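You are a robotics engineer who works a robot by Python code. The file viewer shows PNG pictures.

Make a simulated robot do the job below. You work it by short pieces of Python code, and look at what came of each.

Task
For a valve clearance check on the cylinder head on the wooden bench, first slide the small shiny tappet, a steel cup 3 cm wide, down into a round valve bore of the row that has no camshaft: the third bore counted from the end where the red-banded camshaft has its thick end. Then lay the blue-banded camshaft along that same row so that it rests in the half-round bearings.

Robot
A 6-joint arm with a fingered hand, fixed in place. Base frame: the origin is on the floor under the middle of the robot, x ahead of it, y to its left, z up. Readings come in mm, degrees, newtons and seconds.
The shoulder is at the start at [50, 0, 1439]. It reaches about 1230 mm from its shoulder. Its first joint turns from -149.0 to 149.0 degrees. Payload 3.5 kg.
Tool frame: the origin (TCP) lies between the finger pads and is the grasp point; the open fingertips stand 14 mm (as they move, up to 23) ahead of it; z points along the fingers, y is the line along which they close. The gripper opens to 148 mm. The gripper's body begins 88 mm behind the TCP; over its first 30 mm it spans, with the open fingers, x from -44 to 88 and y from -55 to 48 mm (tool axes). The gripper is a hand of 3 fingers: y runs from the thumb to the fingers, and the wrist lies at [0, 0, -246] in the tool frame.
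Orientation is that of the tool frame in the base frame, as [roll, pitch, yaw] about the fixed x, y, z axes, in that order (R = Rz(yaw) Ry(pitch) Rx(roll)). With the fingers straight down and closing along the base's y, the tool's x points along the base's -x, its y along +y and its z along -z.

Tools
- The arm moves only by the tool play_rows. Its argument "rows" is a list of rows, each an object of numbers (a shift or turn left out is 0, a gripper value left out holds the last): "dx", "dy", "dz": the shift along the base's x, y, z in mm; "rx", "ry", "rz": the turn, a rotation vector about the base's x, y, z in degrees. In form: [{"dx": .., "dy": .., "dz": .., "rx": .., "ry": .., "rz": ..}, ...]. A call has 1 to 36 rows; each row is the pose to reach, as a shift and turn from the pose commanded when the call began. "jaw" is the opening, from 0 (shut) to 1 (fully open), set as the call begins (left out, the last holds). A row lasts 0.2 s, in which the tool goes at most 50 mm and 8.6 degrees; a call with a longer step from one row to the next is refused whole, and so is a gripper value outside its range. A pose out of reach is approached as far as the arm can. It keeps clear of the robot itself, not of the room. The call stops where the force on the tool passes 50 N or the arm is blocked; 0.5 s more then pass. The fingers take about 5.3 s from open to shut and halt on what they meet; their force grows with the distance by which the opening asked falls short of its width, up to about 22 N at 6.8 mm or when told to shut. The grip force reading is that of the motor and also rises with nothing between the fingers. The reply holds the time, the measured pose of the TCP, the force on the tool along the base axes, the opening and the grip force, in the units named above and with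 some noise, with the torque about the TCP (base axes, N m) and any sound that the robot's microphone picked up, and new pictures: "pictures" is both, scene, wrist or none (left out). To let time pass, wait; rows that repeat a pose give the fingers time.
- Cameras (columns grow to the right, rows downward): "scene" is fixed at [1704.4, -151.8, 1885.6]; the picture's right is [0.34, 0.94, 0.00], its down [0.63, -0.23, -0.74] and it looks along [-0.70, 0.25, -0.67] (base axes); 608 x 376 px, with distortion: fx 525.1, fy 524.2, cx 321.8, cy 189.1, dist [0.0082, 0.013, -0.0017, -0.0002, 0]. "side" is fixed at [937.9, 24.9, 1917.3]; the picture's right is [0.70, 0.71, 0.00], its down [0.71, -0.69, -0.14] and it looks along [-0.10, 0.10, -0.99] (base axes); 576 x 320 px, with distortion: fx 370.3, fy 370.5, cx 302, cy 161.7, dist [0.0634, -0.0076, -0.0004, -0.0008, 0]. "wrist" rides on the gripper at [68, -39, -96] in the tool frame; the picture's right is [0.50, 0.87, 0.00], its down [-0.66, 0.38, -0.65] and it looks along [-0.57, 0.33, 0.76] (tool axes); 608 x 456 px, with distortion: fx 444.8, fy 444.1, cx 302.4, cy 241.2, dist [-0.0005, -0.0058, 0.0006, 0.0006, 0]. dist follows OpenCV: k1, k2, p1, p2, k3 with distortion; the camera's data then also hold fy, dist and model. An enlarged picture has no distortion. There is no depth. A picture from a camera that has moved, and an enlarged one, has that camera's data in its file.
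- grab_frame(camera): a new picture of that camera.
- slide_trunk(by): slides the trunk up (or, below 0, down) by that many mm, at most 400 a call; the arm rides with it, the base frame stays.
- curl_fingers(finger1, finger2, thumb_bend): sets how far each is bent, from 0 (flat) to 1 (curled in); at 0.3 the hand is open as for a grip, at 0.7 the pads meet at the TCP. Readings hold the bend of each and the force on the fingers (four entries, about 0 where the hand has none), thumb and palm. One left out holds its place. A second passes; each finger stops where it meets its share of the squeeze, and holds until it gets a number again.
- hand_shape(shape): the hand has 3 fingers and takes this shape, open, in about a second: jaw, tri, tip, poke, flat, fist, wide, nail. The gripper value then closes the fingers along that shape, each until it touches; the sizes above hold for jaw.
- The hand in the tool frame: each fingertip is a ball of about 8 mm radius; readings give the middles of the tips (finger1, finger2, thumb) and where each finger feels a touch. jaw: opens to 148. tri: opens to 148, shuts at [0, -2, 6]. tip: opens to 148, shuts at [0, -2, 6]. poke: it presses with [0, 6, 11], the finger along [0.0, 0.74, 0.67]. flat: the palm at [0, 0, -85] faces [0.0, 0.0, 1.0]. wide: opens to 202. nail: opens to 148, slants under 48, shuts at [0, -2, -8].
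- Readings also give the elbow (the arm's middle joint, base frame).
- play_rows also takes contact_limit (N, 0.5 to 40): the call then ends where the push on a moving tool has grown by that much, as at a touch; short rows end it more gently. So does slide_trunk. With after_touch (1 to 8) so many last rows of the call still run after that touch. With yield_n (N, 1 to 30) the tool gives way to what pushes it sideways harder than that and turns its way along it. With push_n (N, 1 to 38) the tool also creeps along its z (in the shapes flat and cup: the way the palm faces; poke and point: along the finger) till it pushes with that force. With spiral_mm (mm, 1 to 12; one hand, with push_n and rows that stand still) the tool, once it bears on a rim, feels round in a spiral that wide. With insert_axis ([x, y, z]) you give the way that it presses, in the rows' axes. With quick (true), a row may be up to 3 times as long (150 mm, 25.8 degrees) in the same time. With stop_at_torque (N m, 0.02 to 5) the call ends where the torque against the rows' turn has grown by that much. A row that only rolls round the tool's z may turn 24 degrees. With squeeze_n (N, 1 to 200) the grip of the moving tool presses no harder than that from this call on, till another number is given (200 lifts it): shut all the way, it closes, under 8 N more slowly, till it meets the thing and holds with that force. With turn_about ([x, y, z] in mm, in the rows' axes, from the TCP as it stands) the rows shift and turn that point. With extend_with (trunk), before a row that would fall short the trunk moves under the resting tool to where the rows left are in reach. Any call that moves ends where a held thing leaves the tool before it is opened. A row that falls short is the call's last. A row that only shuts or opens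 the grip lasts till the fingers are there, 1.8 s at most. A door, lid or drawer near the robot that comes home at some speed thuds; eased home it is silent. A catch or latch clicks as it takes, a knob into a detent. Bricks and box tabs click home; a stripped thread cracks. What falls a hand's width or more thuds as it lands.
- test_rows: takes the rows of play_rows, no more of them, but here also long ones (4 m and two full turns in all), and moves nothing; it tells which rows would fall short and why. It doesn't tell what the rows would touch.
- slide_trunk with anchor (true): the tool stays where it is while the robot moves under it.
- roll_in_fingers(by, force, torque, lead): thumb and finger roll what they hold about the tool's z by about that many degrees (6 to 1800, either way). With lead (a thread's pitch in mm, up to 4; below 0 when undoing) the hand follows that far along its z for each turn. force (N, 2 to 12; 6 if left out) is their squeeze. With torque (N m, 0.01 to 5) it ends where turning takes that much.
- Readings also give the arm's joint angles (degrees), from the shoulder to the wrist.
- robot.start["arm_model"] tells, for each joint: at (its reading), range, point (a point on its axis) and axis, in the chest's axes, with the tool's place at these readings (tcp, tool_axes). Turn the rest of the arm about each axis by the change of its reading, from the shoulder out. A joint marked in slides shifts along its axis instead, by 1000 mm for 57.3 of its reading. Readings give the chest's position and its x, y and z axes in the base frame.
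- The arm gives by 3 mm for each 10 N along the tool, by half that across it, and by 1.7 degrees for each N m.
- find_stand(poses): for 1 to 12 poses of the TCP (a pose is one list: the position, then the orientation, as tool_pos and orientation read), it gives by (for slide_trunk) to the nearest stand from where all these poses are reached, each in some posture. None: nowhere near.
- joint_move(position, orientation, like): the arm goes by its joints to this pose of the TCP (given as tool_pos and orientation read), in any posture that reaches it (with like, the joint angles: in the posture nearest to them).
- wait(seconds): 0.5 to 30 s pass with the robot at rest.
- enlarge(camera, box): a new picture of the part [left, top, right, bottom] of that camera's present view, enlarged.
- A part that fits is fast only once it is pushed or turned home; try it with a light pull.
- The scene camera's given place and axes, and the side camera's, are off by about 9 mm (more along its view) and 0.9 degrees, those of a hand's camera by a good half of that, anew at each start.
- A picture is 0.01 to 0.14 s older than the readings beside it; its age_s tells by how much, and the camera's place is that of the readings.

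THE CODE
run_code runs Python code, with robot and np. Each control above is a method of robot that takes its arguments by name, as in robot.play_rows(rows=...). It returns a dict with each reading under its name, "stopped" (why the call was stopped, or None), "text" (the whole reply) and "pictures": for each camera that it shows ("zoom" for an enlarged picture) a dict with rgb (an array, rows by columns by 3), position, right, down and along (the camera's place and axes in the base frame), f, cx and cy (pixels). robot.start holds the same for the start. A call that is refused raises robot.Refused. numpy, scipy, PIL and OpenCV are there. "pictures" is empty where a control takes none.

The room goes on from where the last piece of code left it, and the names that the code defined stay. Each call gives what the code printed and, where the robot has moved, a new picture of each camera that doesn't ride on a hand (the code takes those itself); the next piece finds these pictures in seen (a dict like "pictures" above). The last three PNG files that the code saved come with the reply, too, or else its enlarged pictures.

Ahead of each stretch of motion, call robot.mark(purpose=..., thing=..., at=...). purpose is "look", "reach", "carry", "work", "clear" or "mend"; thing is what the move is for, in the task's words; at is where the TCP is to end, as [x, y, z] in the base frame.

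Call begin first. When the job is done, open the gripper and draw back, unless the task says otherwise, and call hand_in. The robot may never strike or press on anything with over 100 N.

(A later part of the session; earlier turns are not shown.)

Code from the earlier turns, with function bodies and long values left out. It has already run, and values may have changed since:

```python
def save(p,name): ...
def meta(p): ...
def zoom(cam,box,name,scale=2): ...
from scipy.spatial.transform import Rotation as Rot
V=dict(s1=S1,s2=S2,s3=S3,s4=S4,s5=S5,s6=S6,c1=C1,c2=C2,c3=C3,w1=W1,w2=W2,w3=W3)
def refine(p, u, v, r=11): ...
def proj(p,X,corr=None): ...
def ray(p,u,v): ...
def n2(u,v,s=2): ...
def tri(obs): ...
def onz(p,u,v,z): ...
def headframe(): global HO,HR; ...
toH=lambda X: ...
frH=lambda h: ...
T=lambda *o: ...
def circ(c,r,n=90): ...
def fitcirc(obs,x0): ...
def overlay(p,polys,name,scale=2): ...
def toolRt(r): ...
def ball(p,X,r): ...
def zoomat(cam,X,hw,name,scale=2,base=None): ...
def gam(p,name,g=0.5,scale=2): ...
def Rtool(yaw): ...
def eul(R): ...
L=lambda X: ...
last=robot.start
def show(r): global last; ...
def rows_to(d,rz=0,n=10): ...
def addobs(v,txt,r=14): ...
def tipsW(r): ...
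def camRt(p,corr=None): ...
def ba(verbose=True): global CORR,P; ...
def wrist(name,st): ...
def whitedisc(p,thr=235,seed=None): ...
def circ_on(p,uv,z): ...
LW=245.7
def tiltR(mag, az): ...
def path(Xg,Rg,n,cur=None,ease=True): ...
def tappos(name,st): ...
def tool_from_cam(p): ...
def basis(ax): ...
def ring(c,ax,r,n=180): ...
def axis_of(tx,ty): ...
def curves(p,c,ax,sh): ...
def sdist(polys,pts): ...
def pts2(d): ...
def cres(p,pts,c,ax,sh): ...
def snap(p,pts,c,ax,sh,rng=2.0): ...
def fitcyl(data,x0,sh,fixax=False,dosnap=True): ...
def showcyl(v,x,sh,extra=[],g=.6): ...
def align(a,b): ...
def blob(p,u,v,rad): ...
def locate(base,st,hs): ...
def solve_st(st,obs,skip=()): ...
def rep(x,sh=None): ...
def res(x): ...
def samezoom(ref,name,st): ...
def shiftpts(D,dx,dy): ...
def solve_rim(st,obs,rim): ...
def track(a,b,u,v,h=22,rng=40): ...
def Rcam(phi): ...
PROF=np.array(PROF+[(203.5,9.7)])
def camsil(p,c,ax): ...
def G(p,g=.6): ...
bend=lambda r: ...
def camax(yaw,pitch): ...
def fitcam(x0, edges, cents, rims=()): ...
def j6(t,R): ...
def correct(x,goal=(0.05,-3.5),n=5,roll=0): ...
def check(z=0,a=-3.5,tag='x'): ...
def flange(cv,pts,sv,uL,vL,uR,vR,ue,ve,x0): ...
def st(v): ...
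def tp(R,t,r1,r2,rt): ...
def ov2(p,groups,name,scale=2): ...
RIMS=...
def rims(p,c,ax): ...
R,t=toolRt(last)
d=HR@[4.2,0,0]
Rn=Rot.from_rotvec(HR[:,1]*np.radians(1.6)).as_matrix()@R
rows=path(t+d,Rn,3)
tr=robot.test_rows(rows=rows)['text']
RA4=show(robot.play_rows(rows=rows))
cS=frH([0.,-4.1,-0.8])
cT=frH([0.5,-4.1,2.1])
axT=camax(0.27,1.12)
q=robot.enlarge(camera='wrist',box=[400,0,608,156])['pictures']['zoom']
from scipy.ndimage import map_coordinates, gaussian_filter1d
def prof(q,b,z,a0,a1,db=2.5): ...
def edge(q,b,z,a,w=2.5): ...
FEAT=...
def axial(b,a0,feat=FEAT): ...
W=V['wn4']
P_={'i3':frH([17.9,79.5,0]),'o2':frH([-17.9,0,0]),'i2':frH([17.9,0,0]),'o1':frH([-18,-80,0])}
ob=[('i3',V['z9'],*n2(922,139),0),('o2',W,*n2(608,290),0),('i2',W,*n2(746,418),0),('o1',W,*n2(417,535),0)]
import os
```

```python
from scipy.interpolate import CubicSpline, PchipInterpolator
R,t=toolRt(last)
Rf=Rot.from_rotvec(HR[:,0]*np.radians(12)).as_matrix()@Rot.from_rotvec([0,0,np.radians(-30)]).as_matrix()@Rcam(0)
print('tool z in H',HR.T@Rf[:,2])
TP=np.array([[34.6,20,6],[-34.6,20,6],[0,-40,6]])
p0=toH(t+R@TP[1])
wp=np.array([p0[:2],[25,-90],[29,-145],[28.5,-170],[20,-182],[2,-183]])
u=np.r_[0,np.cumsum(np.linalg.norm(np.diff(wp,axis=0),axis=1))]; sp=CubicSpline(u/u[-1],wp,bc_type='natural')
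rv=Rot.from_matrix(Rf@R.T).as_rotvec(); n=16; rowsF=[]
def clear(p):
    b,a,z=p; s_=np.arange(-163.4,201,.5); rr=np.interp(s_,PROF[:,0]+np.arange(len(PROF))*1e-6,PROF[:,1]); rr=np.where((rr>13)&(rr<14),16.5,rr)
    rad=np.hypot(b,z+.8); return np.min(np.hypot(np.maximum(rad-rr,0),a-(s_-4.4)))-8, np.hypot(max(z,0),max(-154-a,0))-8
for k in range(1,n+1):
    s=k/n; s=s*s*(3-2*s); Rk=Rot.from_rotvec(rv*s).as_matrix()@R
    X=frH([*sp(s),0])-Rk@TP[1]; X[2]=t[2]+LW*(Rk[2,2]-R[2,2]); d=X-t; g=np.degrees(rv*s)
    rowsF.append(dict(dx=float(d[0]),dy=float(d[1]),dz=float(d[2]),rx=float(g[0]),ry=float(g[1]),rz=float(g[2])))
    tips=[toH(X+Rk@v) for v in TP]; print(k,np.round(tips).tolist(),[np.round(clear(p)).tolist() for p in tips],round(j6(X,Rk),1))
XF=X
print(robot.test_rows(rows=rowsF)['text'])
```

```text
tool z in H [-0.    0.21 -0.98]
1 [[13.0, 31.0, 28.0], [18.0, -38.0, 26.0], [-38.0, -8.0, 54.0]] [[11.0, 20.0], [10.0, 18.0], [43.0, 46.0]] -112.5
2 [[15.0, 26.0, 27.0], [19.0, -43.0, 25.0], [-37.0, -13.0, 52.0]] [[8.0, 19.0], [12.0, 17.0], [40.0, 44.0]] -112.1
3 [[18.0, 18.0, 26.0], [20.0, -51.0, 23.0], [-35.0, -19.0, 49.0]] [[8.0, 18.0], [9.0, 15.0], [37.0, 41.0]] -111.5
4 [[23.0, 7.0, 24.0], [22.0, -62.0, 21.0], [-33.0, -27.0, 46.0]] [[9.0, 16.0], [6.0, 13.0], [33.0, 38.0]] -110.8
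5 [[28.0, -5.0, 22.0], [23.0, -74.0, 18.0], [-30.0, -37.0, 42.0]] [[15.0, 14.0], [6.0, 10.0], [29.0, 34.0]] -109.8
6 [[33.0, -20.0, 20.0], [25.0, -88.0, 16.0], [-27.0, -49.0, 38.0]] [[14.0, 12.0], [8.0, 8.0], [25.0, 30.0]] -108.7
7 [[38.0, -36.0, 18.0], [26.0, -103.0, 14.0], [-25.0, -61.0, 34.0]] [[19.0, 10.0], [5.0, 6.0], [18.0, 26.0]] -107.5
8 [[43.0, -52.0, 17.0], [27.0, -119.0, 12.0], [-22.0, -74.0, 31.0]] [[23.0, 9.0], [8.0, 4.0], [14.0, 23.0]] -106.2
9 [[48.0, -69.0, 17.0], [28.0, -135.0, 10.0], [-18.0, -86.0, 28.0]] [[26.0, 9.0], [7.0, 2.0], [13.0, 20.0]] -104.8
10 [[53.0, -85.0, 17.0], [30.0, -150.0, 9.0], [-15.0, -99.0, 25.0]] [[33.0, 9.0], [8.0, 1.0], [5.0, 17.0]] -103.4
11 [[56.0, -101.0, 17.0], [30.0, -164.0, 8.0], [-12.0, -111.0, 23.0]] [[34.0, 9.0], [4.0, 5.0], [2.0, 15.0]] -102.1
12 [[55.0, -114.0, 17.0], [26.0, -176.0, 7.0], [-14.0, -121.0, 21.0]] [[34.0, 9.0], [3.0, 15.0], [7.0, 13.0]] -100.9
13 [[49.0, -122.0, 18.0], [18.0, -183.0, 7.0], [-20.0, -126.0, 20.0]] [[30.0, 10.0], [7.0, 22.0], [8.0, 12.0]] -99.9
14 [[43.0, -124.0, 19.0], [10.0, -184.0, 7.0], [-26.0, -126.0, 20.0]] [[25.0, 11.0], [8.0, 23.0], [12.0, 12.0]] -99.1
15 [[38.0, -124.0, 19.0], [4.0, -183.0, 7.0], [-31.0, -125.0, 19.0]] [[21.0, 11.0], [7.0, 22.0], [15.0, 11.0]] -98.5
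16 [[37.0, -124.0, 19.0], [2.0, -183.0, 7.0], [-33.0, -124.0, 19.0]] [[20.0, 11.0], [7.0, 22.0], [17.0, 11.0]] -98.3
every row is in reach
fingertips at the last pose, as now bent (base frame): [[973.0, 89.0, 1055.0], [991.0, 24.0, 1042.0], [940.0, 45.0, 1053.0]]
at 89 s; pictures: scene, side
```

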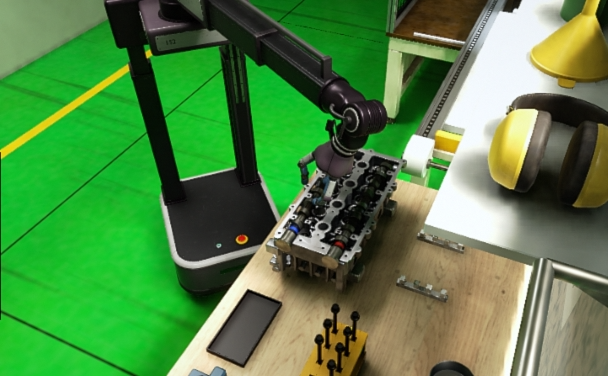

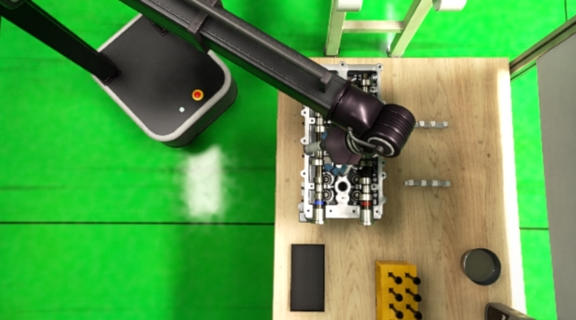

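```python
r_=48; TP=np.array([[.866*r_,.5*r_,6],[-.866*r_,.5*r_,6],[0,-r_,6]])
Rf=Rot.from_rotvec(HR[:,1]*np.radians(5)).as_matrix()@Rot.from_rotvec(HR[:,0]*np.radians(13)).as_matrix()@Rot.from_rotvec([0,0,np.radians(-28)]).as_matrix()@Rcam(0)
p0=toH(t+R@TP[1])
wp=np.array([p0[:2],[28,-95],[33,-145],[32,-171],[22,-185],[2,-185]])
u=np.r_[0,np.cumsum(np.linalg.norm(np.diff(wp,axis=0),axis=1))]; sp=CubicSpline(u/u[-1],wp,bc_type='natural')
rv=Rot.from_matrix(Rf@R.T).as_rotvec(); n=17; rowsF=[]
for k in range(1,n+1):
    s=k/n; s=s*s*(3-2*s); sr=s**2.2; Rk=Rot.from_rotvec(rv*sr).as_matrix()@R
    X=frH([*sp(s),0])-Rk@TP[1]; X[2]=t[2]+LW*(Rk[2,2]-R[2,2]); d=X-t; g=np.degrees(rv*sr)
    rowsF.append(dict(dx=float(d[0]),dy=float(d[1]),dz=float(d[2]),rx=float(g[0]),ry=float(g[1]),rz=float(g[2])))
    tips=[toH(X+Rk@v) for v in TP]; print(k,np.round(tips).tolist(),[np.round(clear(p)).tolist() for p in tips],round(j6(X,Rk),1),round(np.linalg.norm(g),1))
XF=X
print(robot.test_rows(rows=rowsF)['text'])
```

```text
1 [[15.0, 39.0, 27.0], [22.0, -44.0, 24.0], [-46.0, -9.0, 58.0]] [[12.0, 19.0], [14.0, 16.0], [50.0, 50.0]] -112.6 0.0
2 [[16.0, 34.0, 27.0], [23.0, -49.0, 24.0], [-45.0, -14.0, 58.0]] [[12.0, 19.0], [12.0, 16.0], [49.0, 50.0]] -112.5 0.0
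3 [[17.0, 27.0, 27.0], [23.0, -56.0, 24.0], [-44.0, -21.0, 58.0]] [[9.0, 19.0], [10.0, 16.0], [49.0, 50.0]] -112.4 0.2
4 [[19.0, 17.0, 27.0], [25.0, -66.0, 24.0], [-43.0, -30.0, 57.0]] [[9.0, 19.0], [10.0, 16.0], [47.0, 49.0]] -112.2 0.5
5 [[21.0, 6.0, 26.0], [26.0, -77.0, 23.0], [-41.0, -41.0, 56.0]] [[10.0, 18.0], [12.0, 15.0], [47.0, 48.0]] -112.0 1.3
6 [[24.0, -7.0, 26.0], [27.0, -90.0, 22.0], [-39.0, -52.0, 55.0]] [[14.0, 18.0], [13.0, 14.0], [44.0, 47.0]] -111.7 2.5
7 [[28.0, -20.0, 25.0], [29.0, -104.0, 21.0], [-37.0, -64.0, 53.0]] [[13.0, 17.0], [12.0, 13.0], [41.0, 45.0]] -111.3 4.4
8 [[33.0, -35.0, 23.0], [30.0, -118.0, 19.0], [-35.0, -76.0, 50.0]] [[17.0, 15.0], [14.0, 11.0], [37.0, 42.0]] -110.8 7.0
9 [[38.0, -50.0, 22.0], [32.0, -132.0, 17.0], [-32.0, -87.0, 46.0]] [[21.0, 14.0], [13.0, 9.0], [34.0, 38.0]] -110.2 10.3
10 [[45.0, -65.0, 20.0], [33.0, -147.0, 15.0], [-28.0, -98.0, 42.0]] [[25.0, 12.0], [13.0, 7.0], [27.0, 34.0]] -109.3 14.3
11 [[51.0, -80.0, 19.0], [34.0, -161.0, 13.0], [-25.0, -108.0, 38.0]] [[31.0, 11.0], [9.0, 6.0], [22.0, 30.0]] -108.3 18.8
12 [[54.0, -94.0, 18.0], [31.0, -174.0, 11.0], [-24.0, -117.0, 35.0]] [[33.0, 10.0], [7.0, 14.0], [20.0, 27.0]] -107.2 23.6
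13 [[53.0, -106.0, 18.0], [25.0, -183.0, 9.0], [-27.0, -122.0, 31.0]] [[31.0, 10.0], [9.0, 23.0], [21.0, 23.0]] -105.9 28.3
14 [[49.0, -111.0, 18.0], [16.0, -187.0, 8.0], [-32.0, -123.0, 29.0]] [[28.0, 10.0], [11.0, 25.0], [22.0, 21.0]] -104.6 32.6
15 [[46.0, -113.0, 19.0], [9.0, -186.0, 7.0], [-37.0, -120.0, 27.0]] [[25.0, 11.0], [10.0, 25.0], [23.0, 19.0]] -103.5 36.2
16 [[43.0, -113.0, 19.0], [4.0, -185.0, 6.0], [-39.0, -117.0, 26.0]] [[23.0, 11.0], [10.0, 24.0], [24.0, 18.0]] -102.8 38.6
17 [[42.0, -113.0, 19.0], [2.0, -185.0, 6.0], [-41.0, -116.0, 26.0]] [[23.0, 11.0], [9.0, 24.0], [25.0, 18.0]] -102.5 39.4
every row is in reach
fingertips at the last pose, as now bent (base frame): [[967.0, 93.0, 1054.0], [986.0, 28.0, 1043.0], [936.0, 48.0, 1057.0]]
at 89 s; pictures: scene, side
```

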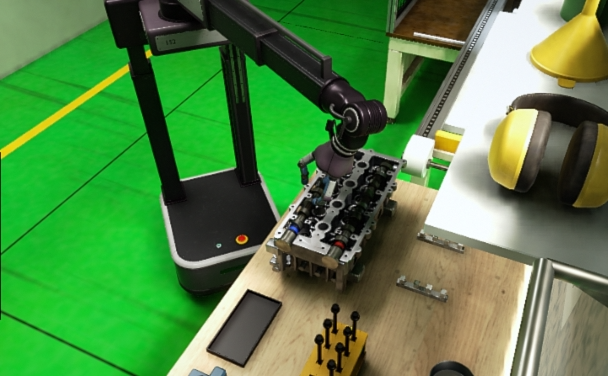

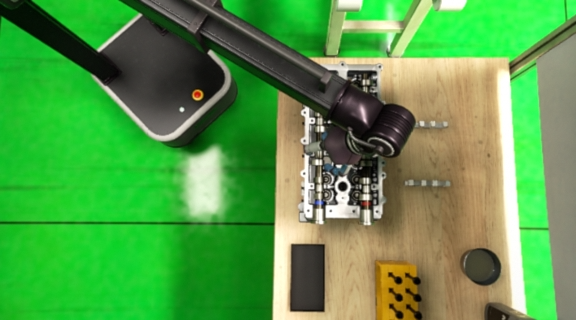

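```python
robot.mark(purpose='reach',thing='blue-banded camshaft',at=[float(x) for x in XF])
RA6=show(robot.play_rows(rows=rowsF,jaw=(2*r_-16)/148)); st(RA6)
check(z=-0.8,a=-4.4,tag='n5')
```

```text
time: 92.5
tool_pos: [957.8, 53.7, 1057.8]
orientation: [-169.3, -8.9, 105.6]
force: [0.3, -0.2, -1.0]
ft_torque: [-0.01, -0.03, 0.04]
grip_width: 79.4
grasp_force: 0.0
shape: tri
bend: [0.48, 0.48, 0.49]
finger forces: [0.1, 0.0, 0.1, 0.0, 0.0, 0.0]
fingertips: [[42.8, 23.4, 5.4], [-41.6, 24.0, 6.4], [-0.8, -47.9, 5.9]]
joint angles: [-1.8, 0.0, 15.0, 15.0, 6.1, -102.6, -14.0]
elbow: [910.6, 27.2, 1296.1]
joints allow a turn about the tool's z of: [180.0, -150.0]
trunk travel left (down, up): [-811.0, 159.0]
chest position: [0.6, -0.3, 1295.8]
chest axes: [[1.0, 0.0, 0.0], [0.0, 1.0, -0.0001], [0.0, 0.0001, 1.0]]
[   1.4 -139.3   23.7] F [ 0.1 -0.4 -1. ] T [-0.03 -0.01  0.04] 
 [[  42.  -111.9   20.8]
 [   1.6 -184.7    6.6]
 [ -41.2 -116.8   26.6]]
at 92 s; pictures: scene, side, wn5.png, cn5.png, sn5.png
```

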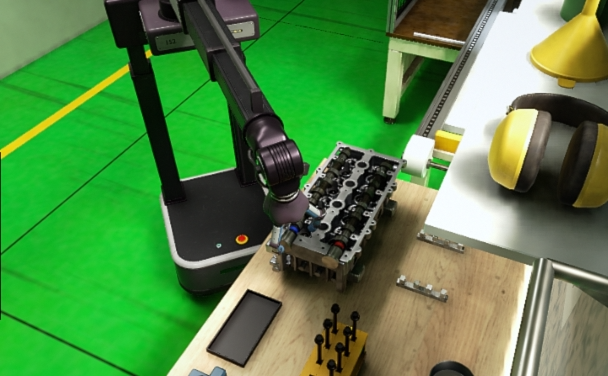

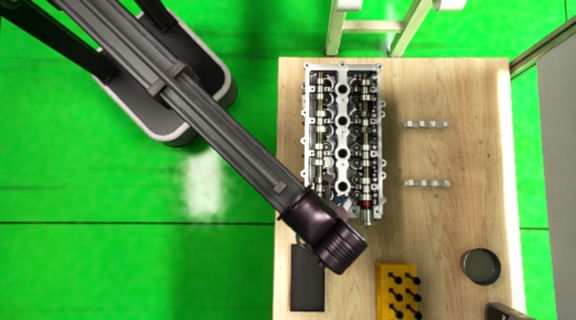

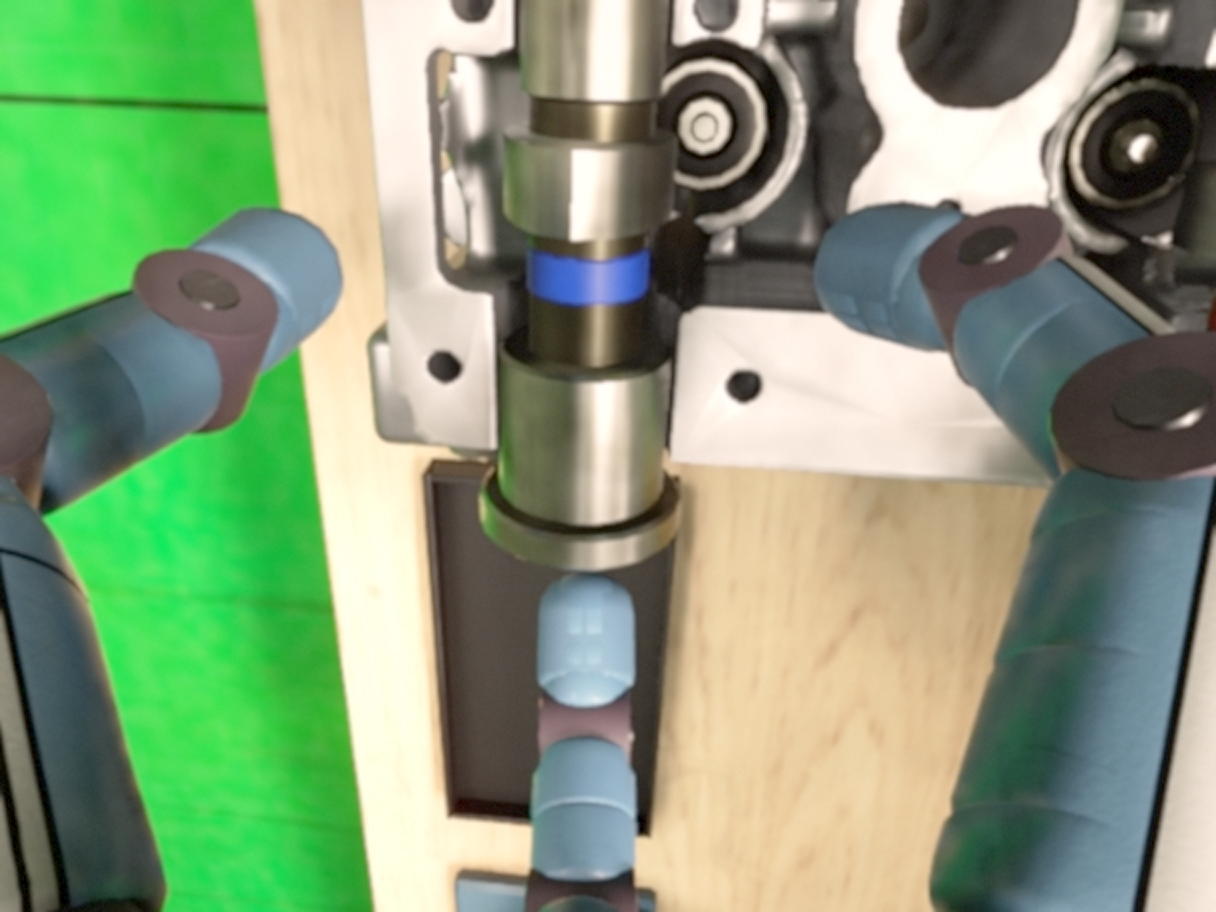

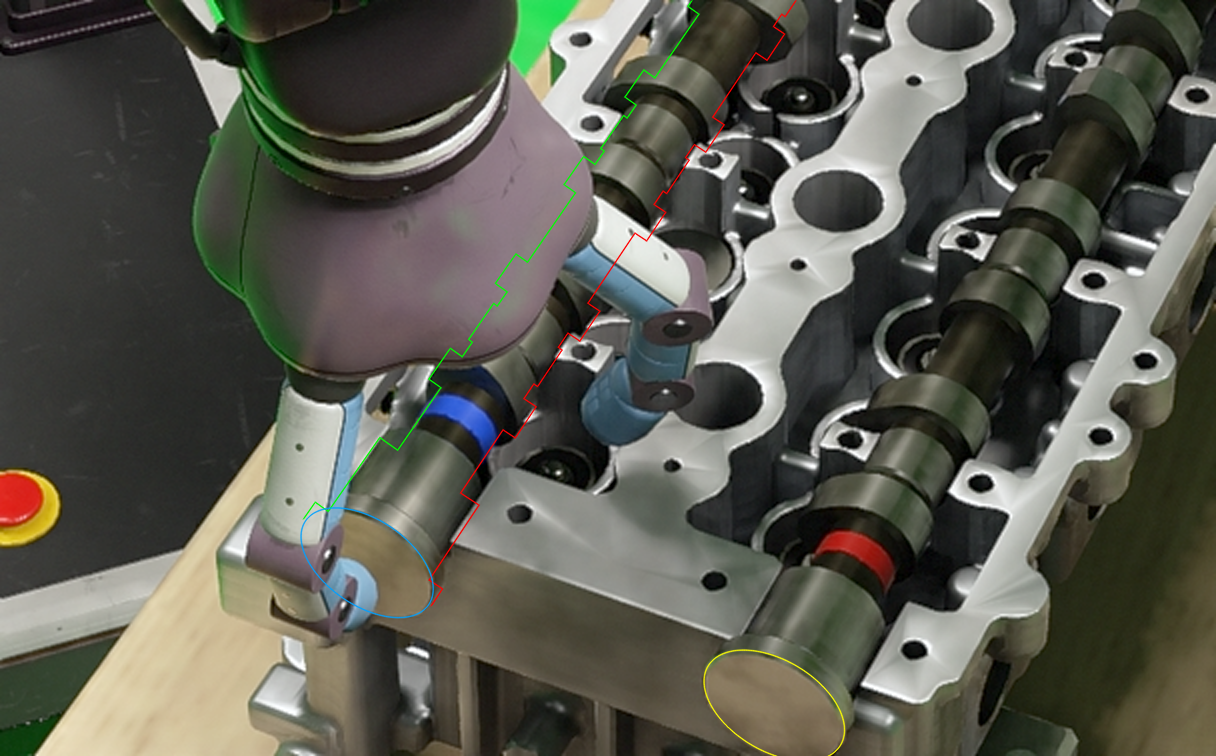

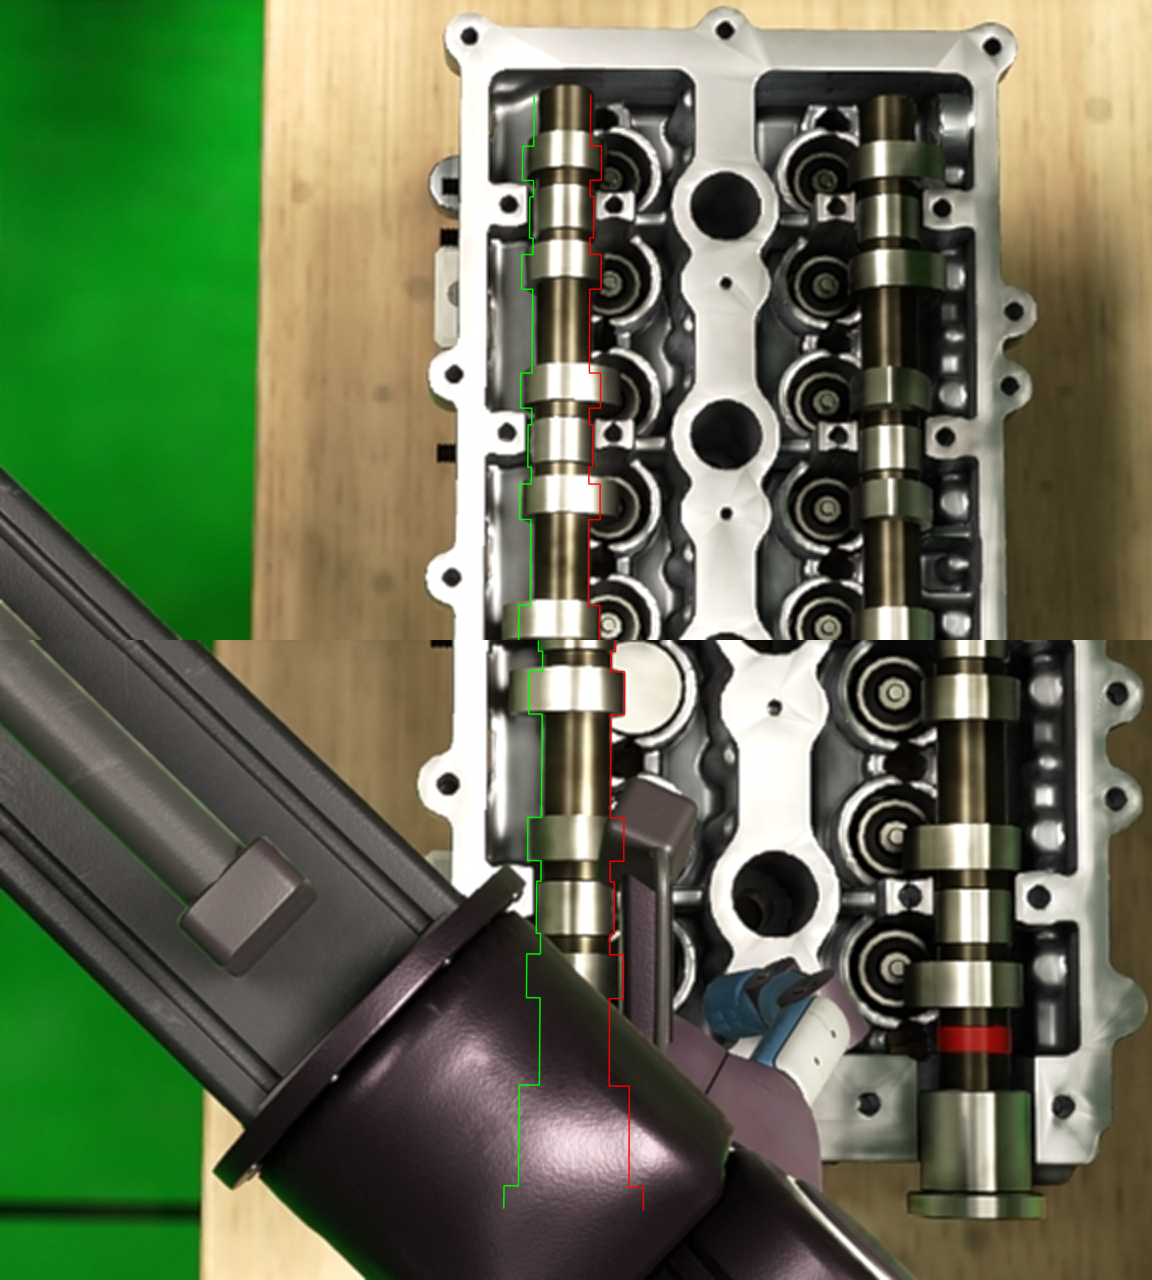

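```python
RIMS+= [(93,13.5),(105.2,13.5),(134.1,13.5),(146.3,13.5),(152.1,10.9),(166.7,10.9),(172.5,13.5),(184.7,13.5),(201.5,9.4)]
cS=frH([0.,-5.3,-0.8])
q=zoomat('scene',frH([0,135,5]),32,'z10'); ov2(G(q,.55),[((0,255,0),rims(q,cS,HR[:,1]))],'z10.png')
q=zoomat('scene',frH([111.6,135,5]),32,'z11'); ov2(G(q,.55),[((0,255,0),rims(q,frH([111.6,-6.1,-.8]),HR[:,1]))],'z11.png')
q=zoomat('side',frH([0,165,5]),34,'z12'); gam(q,'z12.png',.8)
```

```text
at 92 s; pictures: z10.png, z11.png, z12.png
```

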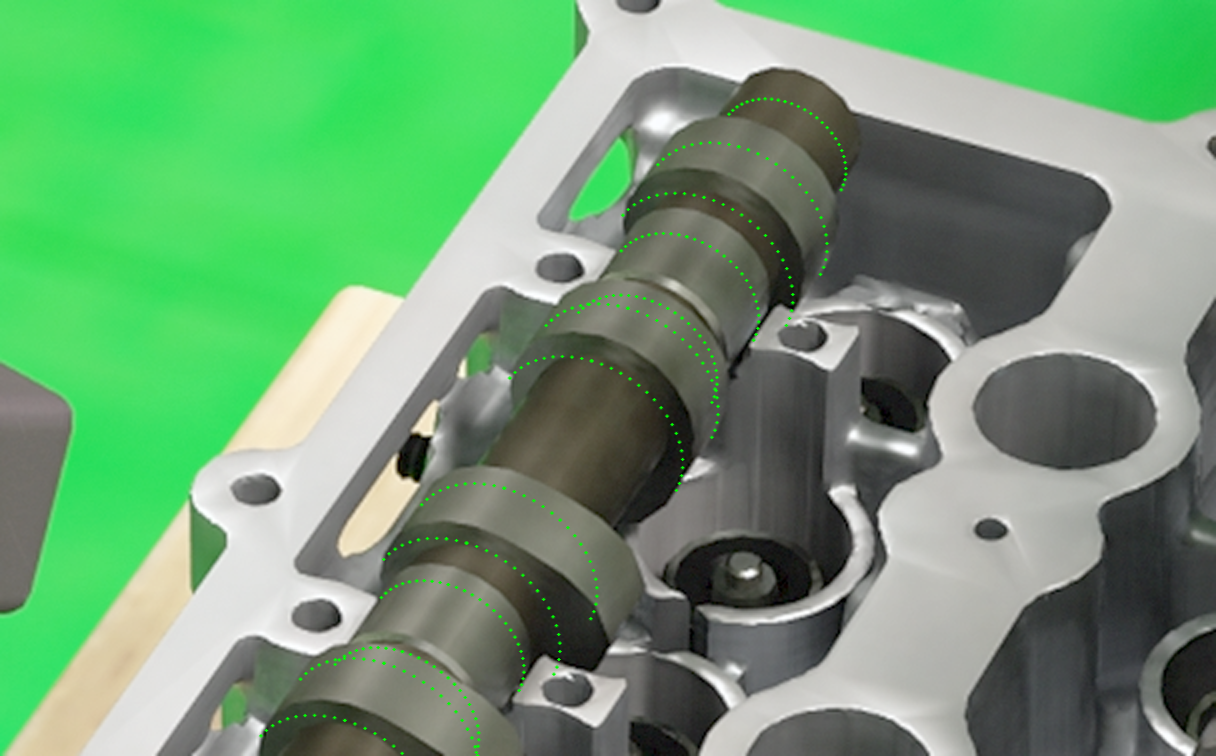

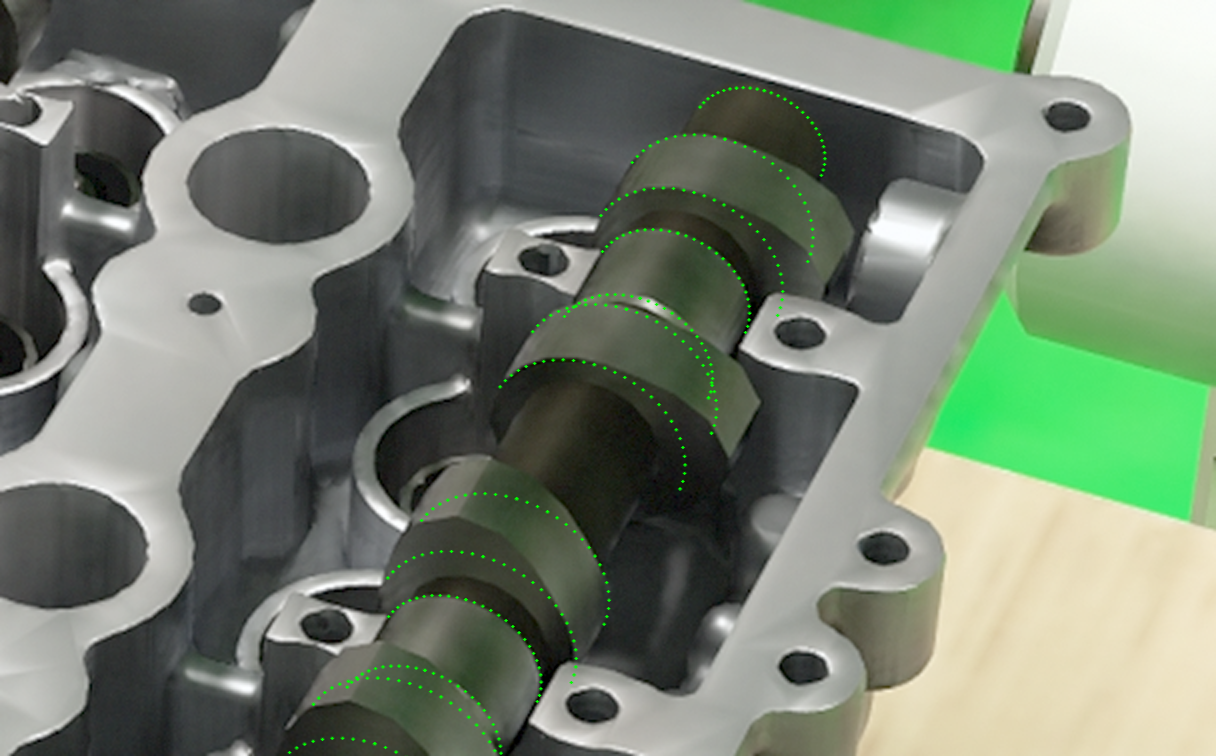

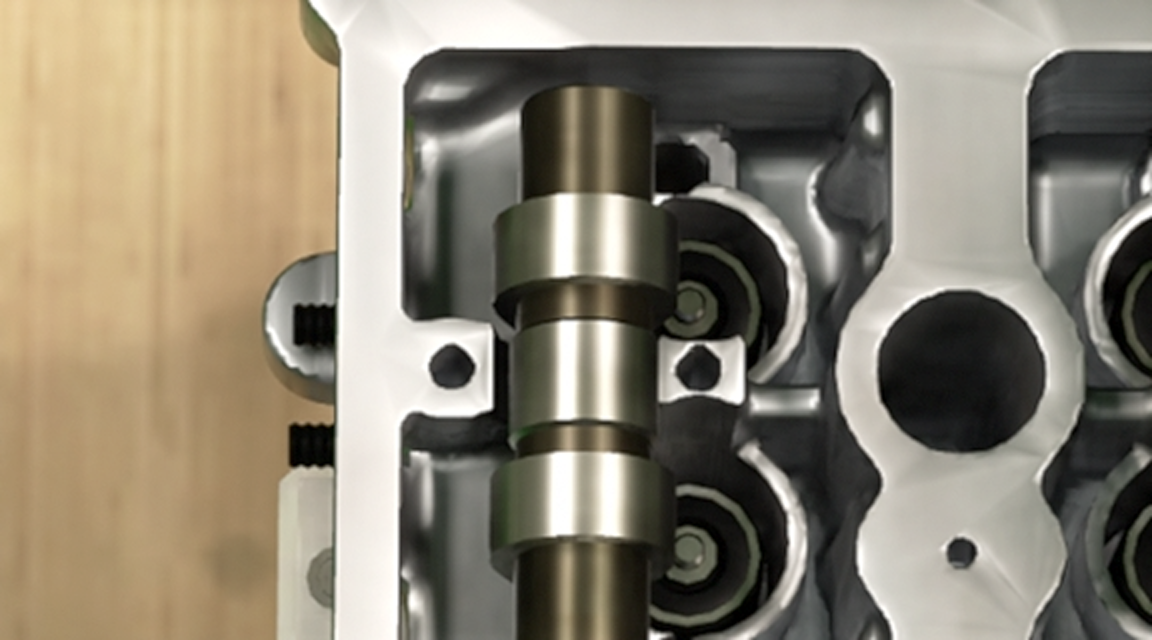

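```python
d=HR[:,1]*17
robot.mark(purpose='work',thing='blue-banded camshaft',at=[float(x) for x in np.array(last['tool_pos'])+d])
RA7=show(robot.play_rows(rows=rows_to(d,0,7),contact_limit=22)); st(RA7)
def look(a0,tag):
    cS=frH([0.,a0,-0.8])
    Wx,_=wrist('w'+tag,tag.upper()); gam(Wx,'w'+tag+'.png',.6)
    q=zoomat('scene',frH([0,135,5]),32,'c'+tag); ov2(G(q,.55),[((0,255,0),rims(q,cS,HR[:,1]))],'c'+tag+'.png')
    q=zoomat('side',frH([0,165,5]),34,'s'+tag); gam(q,'s'+tag+'.png',.8)
look(-1,'n6')
```

```text
time: 94.5
tool_pos: [947.9, 65.2, 1057.0]
orientation: [-169.5, -8.6, 105.7]
force: [4.1, -2.6, 1.8]
ft_torque: [-0.1, -0.11, 0.02]
grip_width: 81.1
grasp_force: 0.0
shape: tri
bend: [0.48, 0.47, 0.49]
finger forces: [0.0, 3.9, 0.0, 0.0, 0.0, 0.1]
fingertips: [[42.8, 23.4, 5.4], [-44.1, 26.2, 5.7], [-0.8, -47.9, 5.9]]
touch: [-, [-38.8, 22.6, 7.0], -]
joint angles: [-2.5, 0.0, 14.6, 14.6, 6.0, -102.2, -13.3]
elbow: [901.1, 37.5, 1296.0]
joints allow a turn about the tool's z of: [180.0, -160.0]
trunk travel left (down, up): [-811.0, 159.0]
chest position: [0.7, -0.6, 1295.8]
chest axes: [[1.0, -0.0003, -0.0001], [0.0003, 1.0, 0.0002], [0.0001, -0.0002, 1.0]]
[   2.5 -124.2   22.9] F [ 1.1 -4.7  1.8] T [-0.15 -0.01  0.02] 
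 [[  43.1  -96.8   19.8]
 [   3.6 -172.9    6. ]
 [ -40.1 -101.7   25.7]]
at 95 s; pictures: scene, side, wn6.png, cn6.png, sn6.png
```

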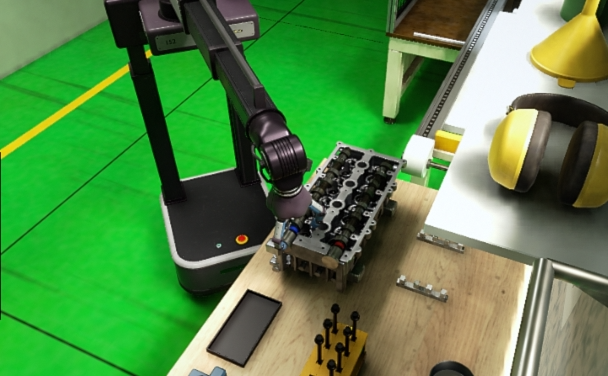

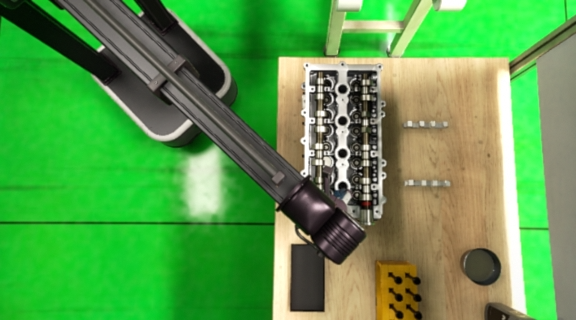

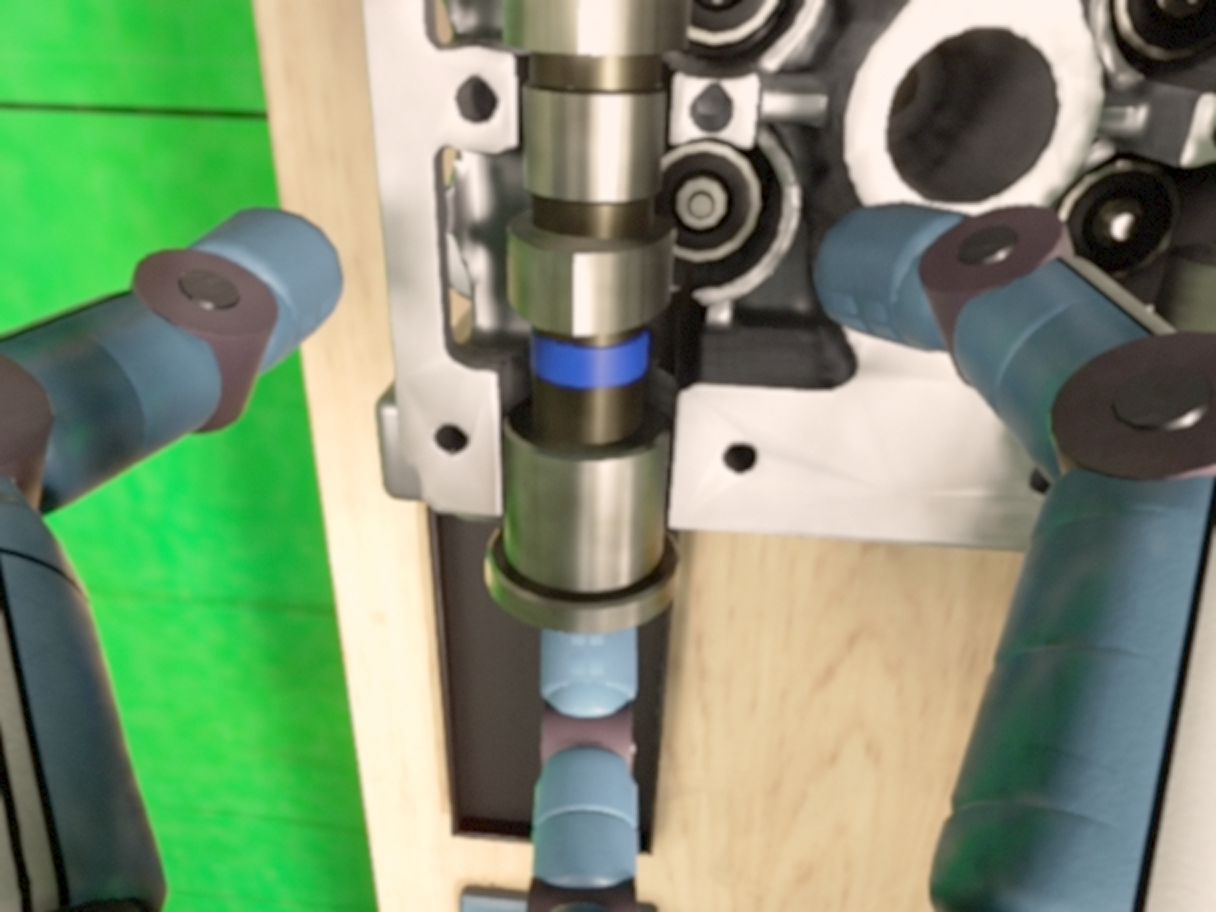

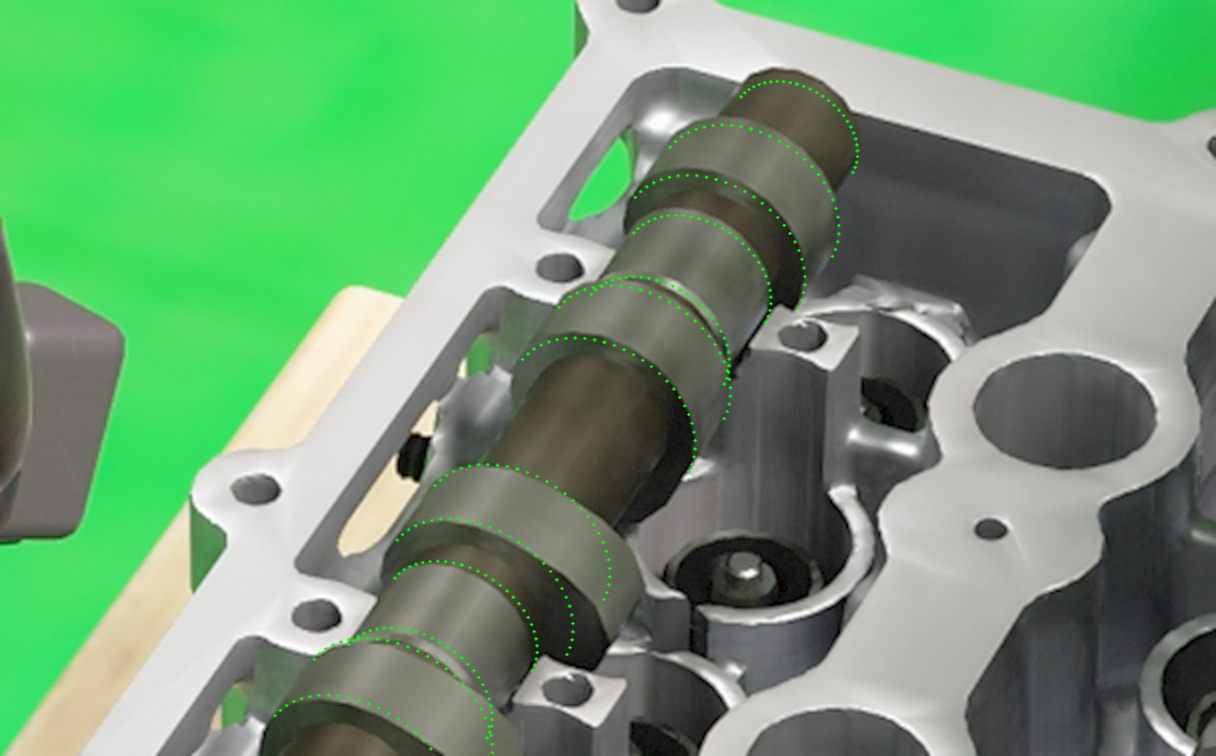

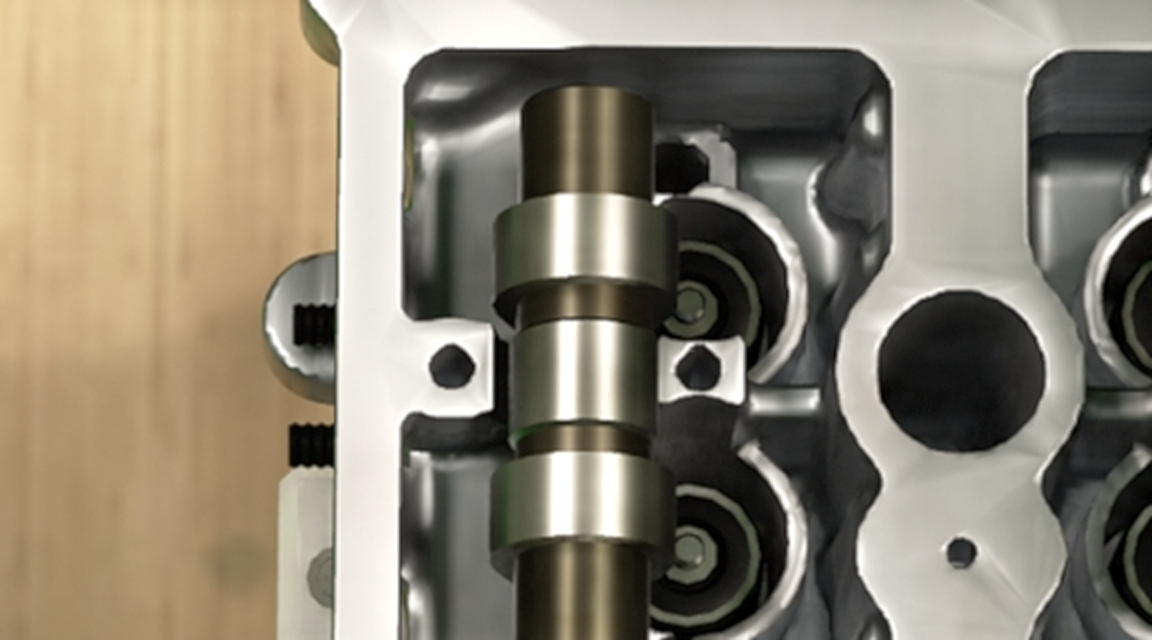

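```python
d=HR[:,1]*7.5
robot.mark(purpose='work',thing='blue-banded camshaft',at=[float(x) for x in np.array(last['tool_pos'])+d])
RA8=show(robot.play_rows(rows=rows_to(d,0,4),contact_limit=18)); st(RA8)
look(-1,'n7')
print(track(V['sn6'],V['sn7'],*n2(585,240),h=25,rng=25),track(V['cn6'],V['cn7'],*n2(760,130),h=22,rng=25))
```

```text
time: 96.0
tool_pos: [944.3, 67.2, 1056.5]
orientation: [-169.7, -8.1, 105.6]
force: [8.7, -6.9, 4.5]
ft_torque: [-0.26, -0.31, 0.02]
grip_width: 82.1
grasp_force: 0.0
shape: tri
bend: [0.48, 0.46, 0.49]
finger forces: [0.0, 11.1, 0.0, 0.1, 0.0, 0.0]
fingertips: [[42.8, 23.4, 5.4], [-46.1, 26.7, 6.5], [-0.8, -47.9, 5.9]]
touch: [-, [-42.1, 23.6, 7.2], -]
joint angles: [-2.8, 0.0, 14.5, 14.5, 5.6, -101.7, -13.1]
elbow: [895.6, 41.1, 1294.2]
joints allow a turn about the tool's z of: [180.0, -160.0]
trunk travel left (down, up): [-811.0, 159.0]
chest position: [1.5, -0.8, 1296.5]
chest axes: [[1.0, -0.0005, -0.0004], [0.0005, 1.0, 0.0006], [0.0004, -0.0006, 1.0]]
[   1.4 -120.2   22.4] F [  1.3 -11.    4.5] T [-0.4  -0.04  0.02] 
 [[  42.1  -92.9   19. ]
 [   1.7 -170.9    4.8]
 [ -41.2  -97.6   25. ]]
(array([-0.19, -1.56]), 1.0) (array([ 0.44, -0.69]), 0.98)
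at 96 s; pictures: scene, side, wn7.png, cn7.png, sn7.png
```

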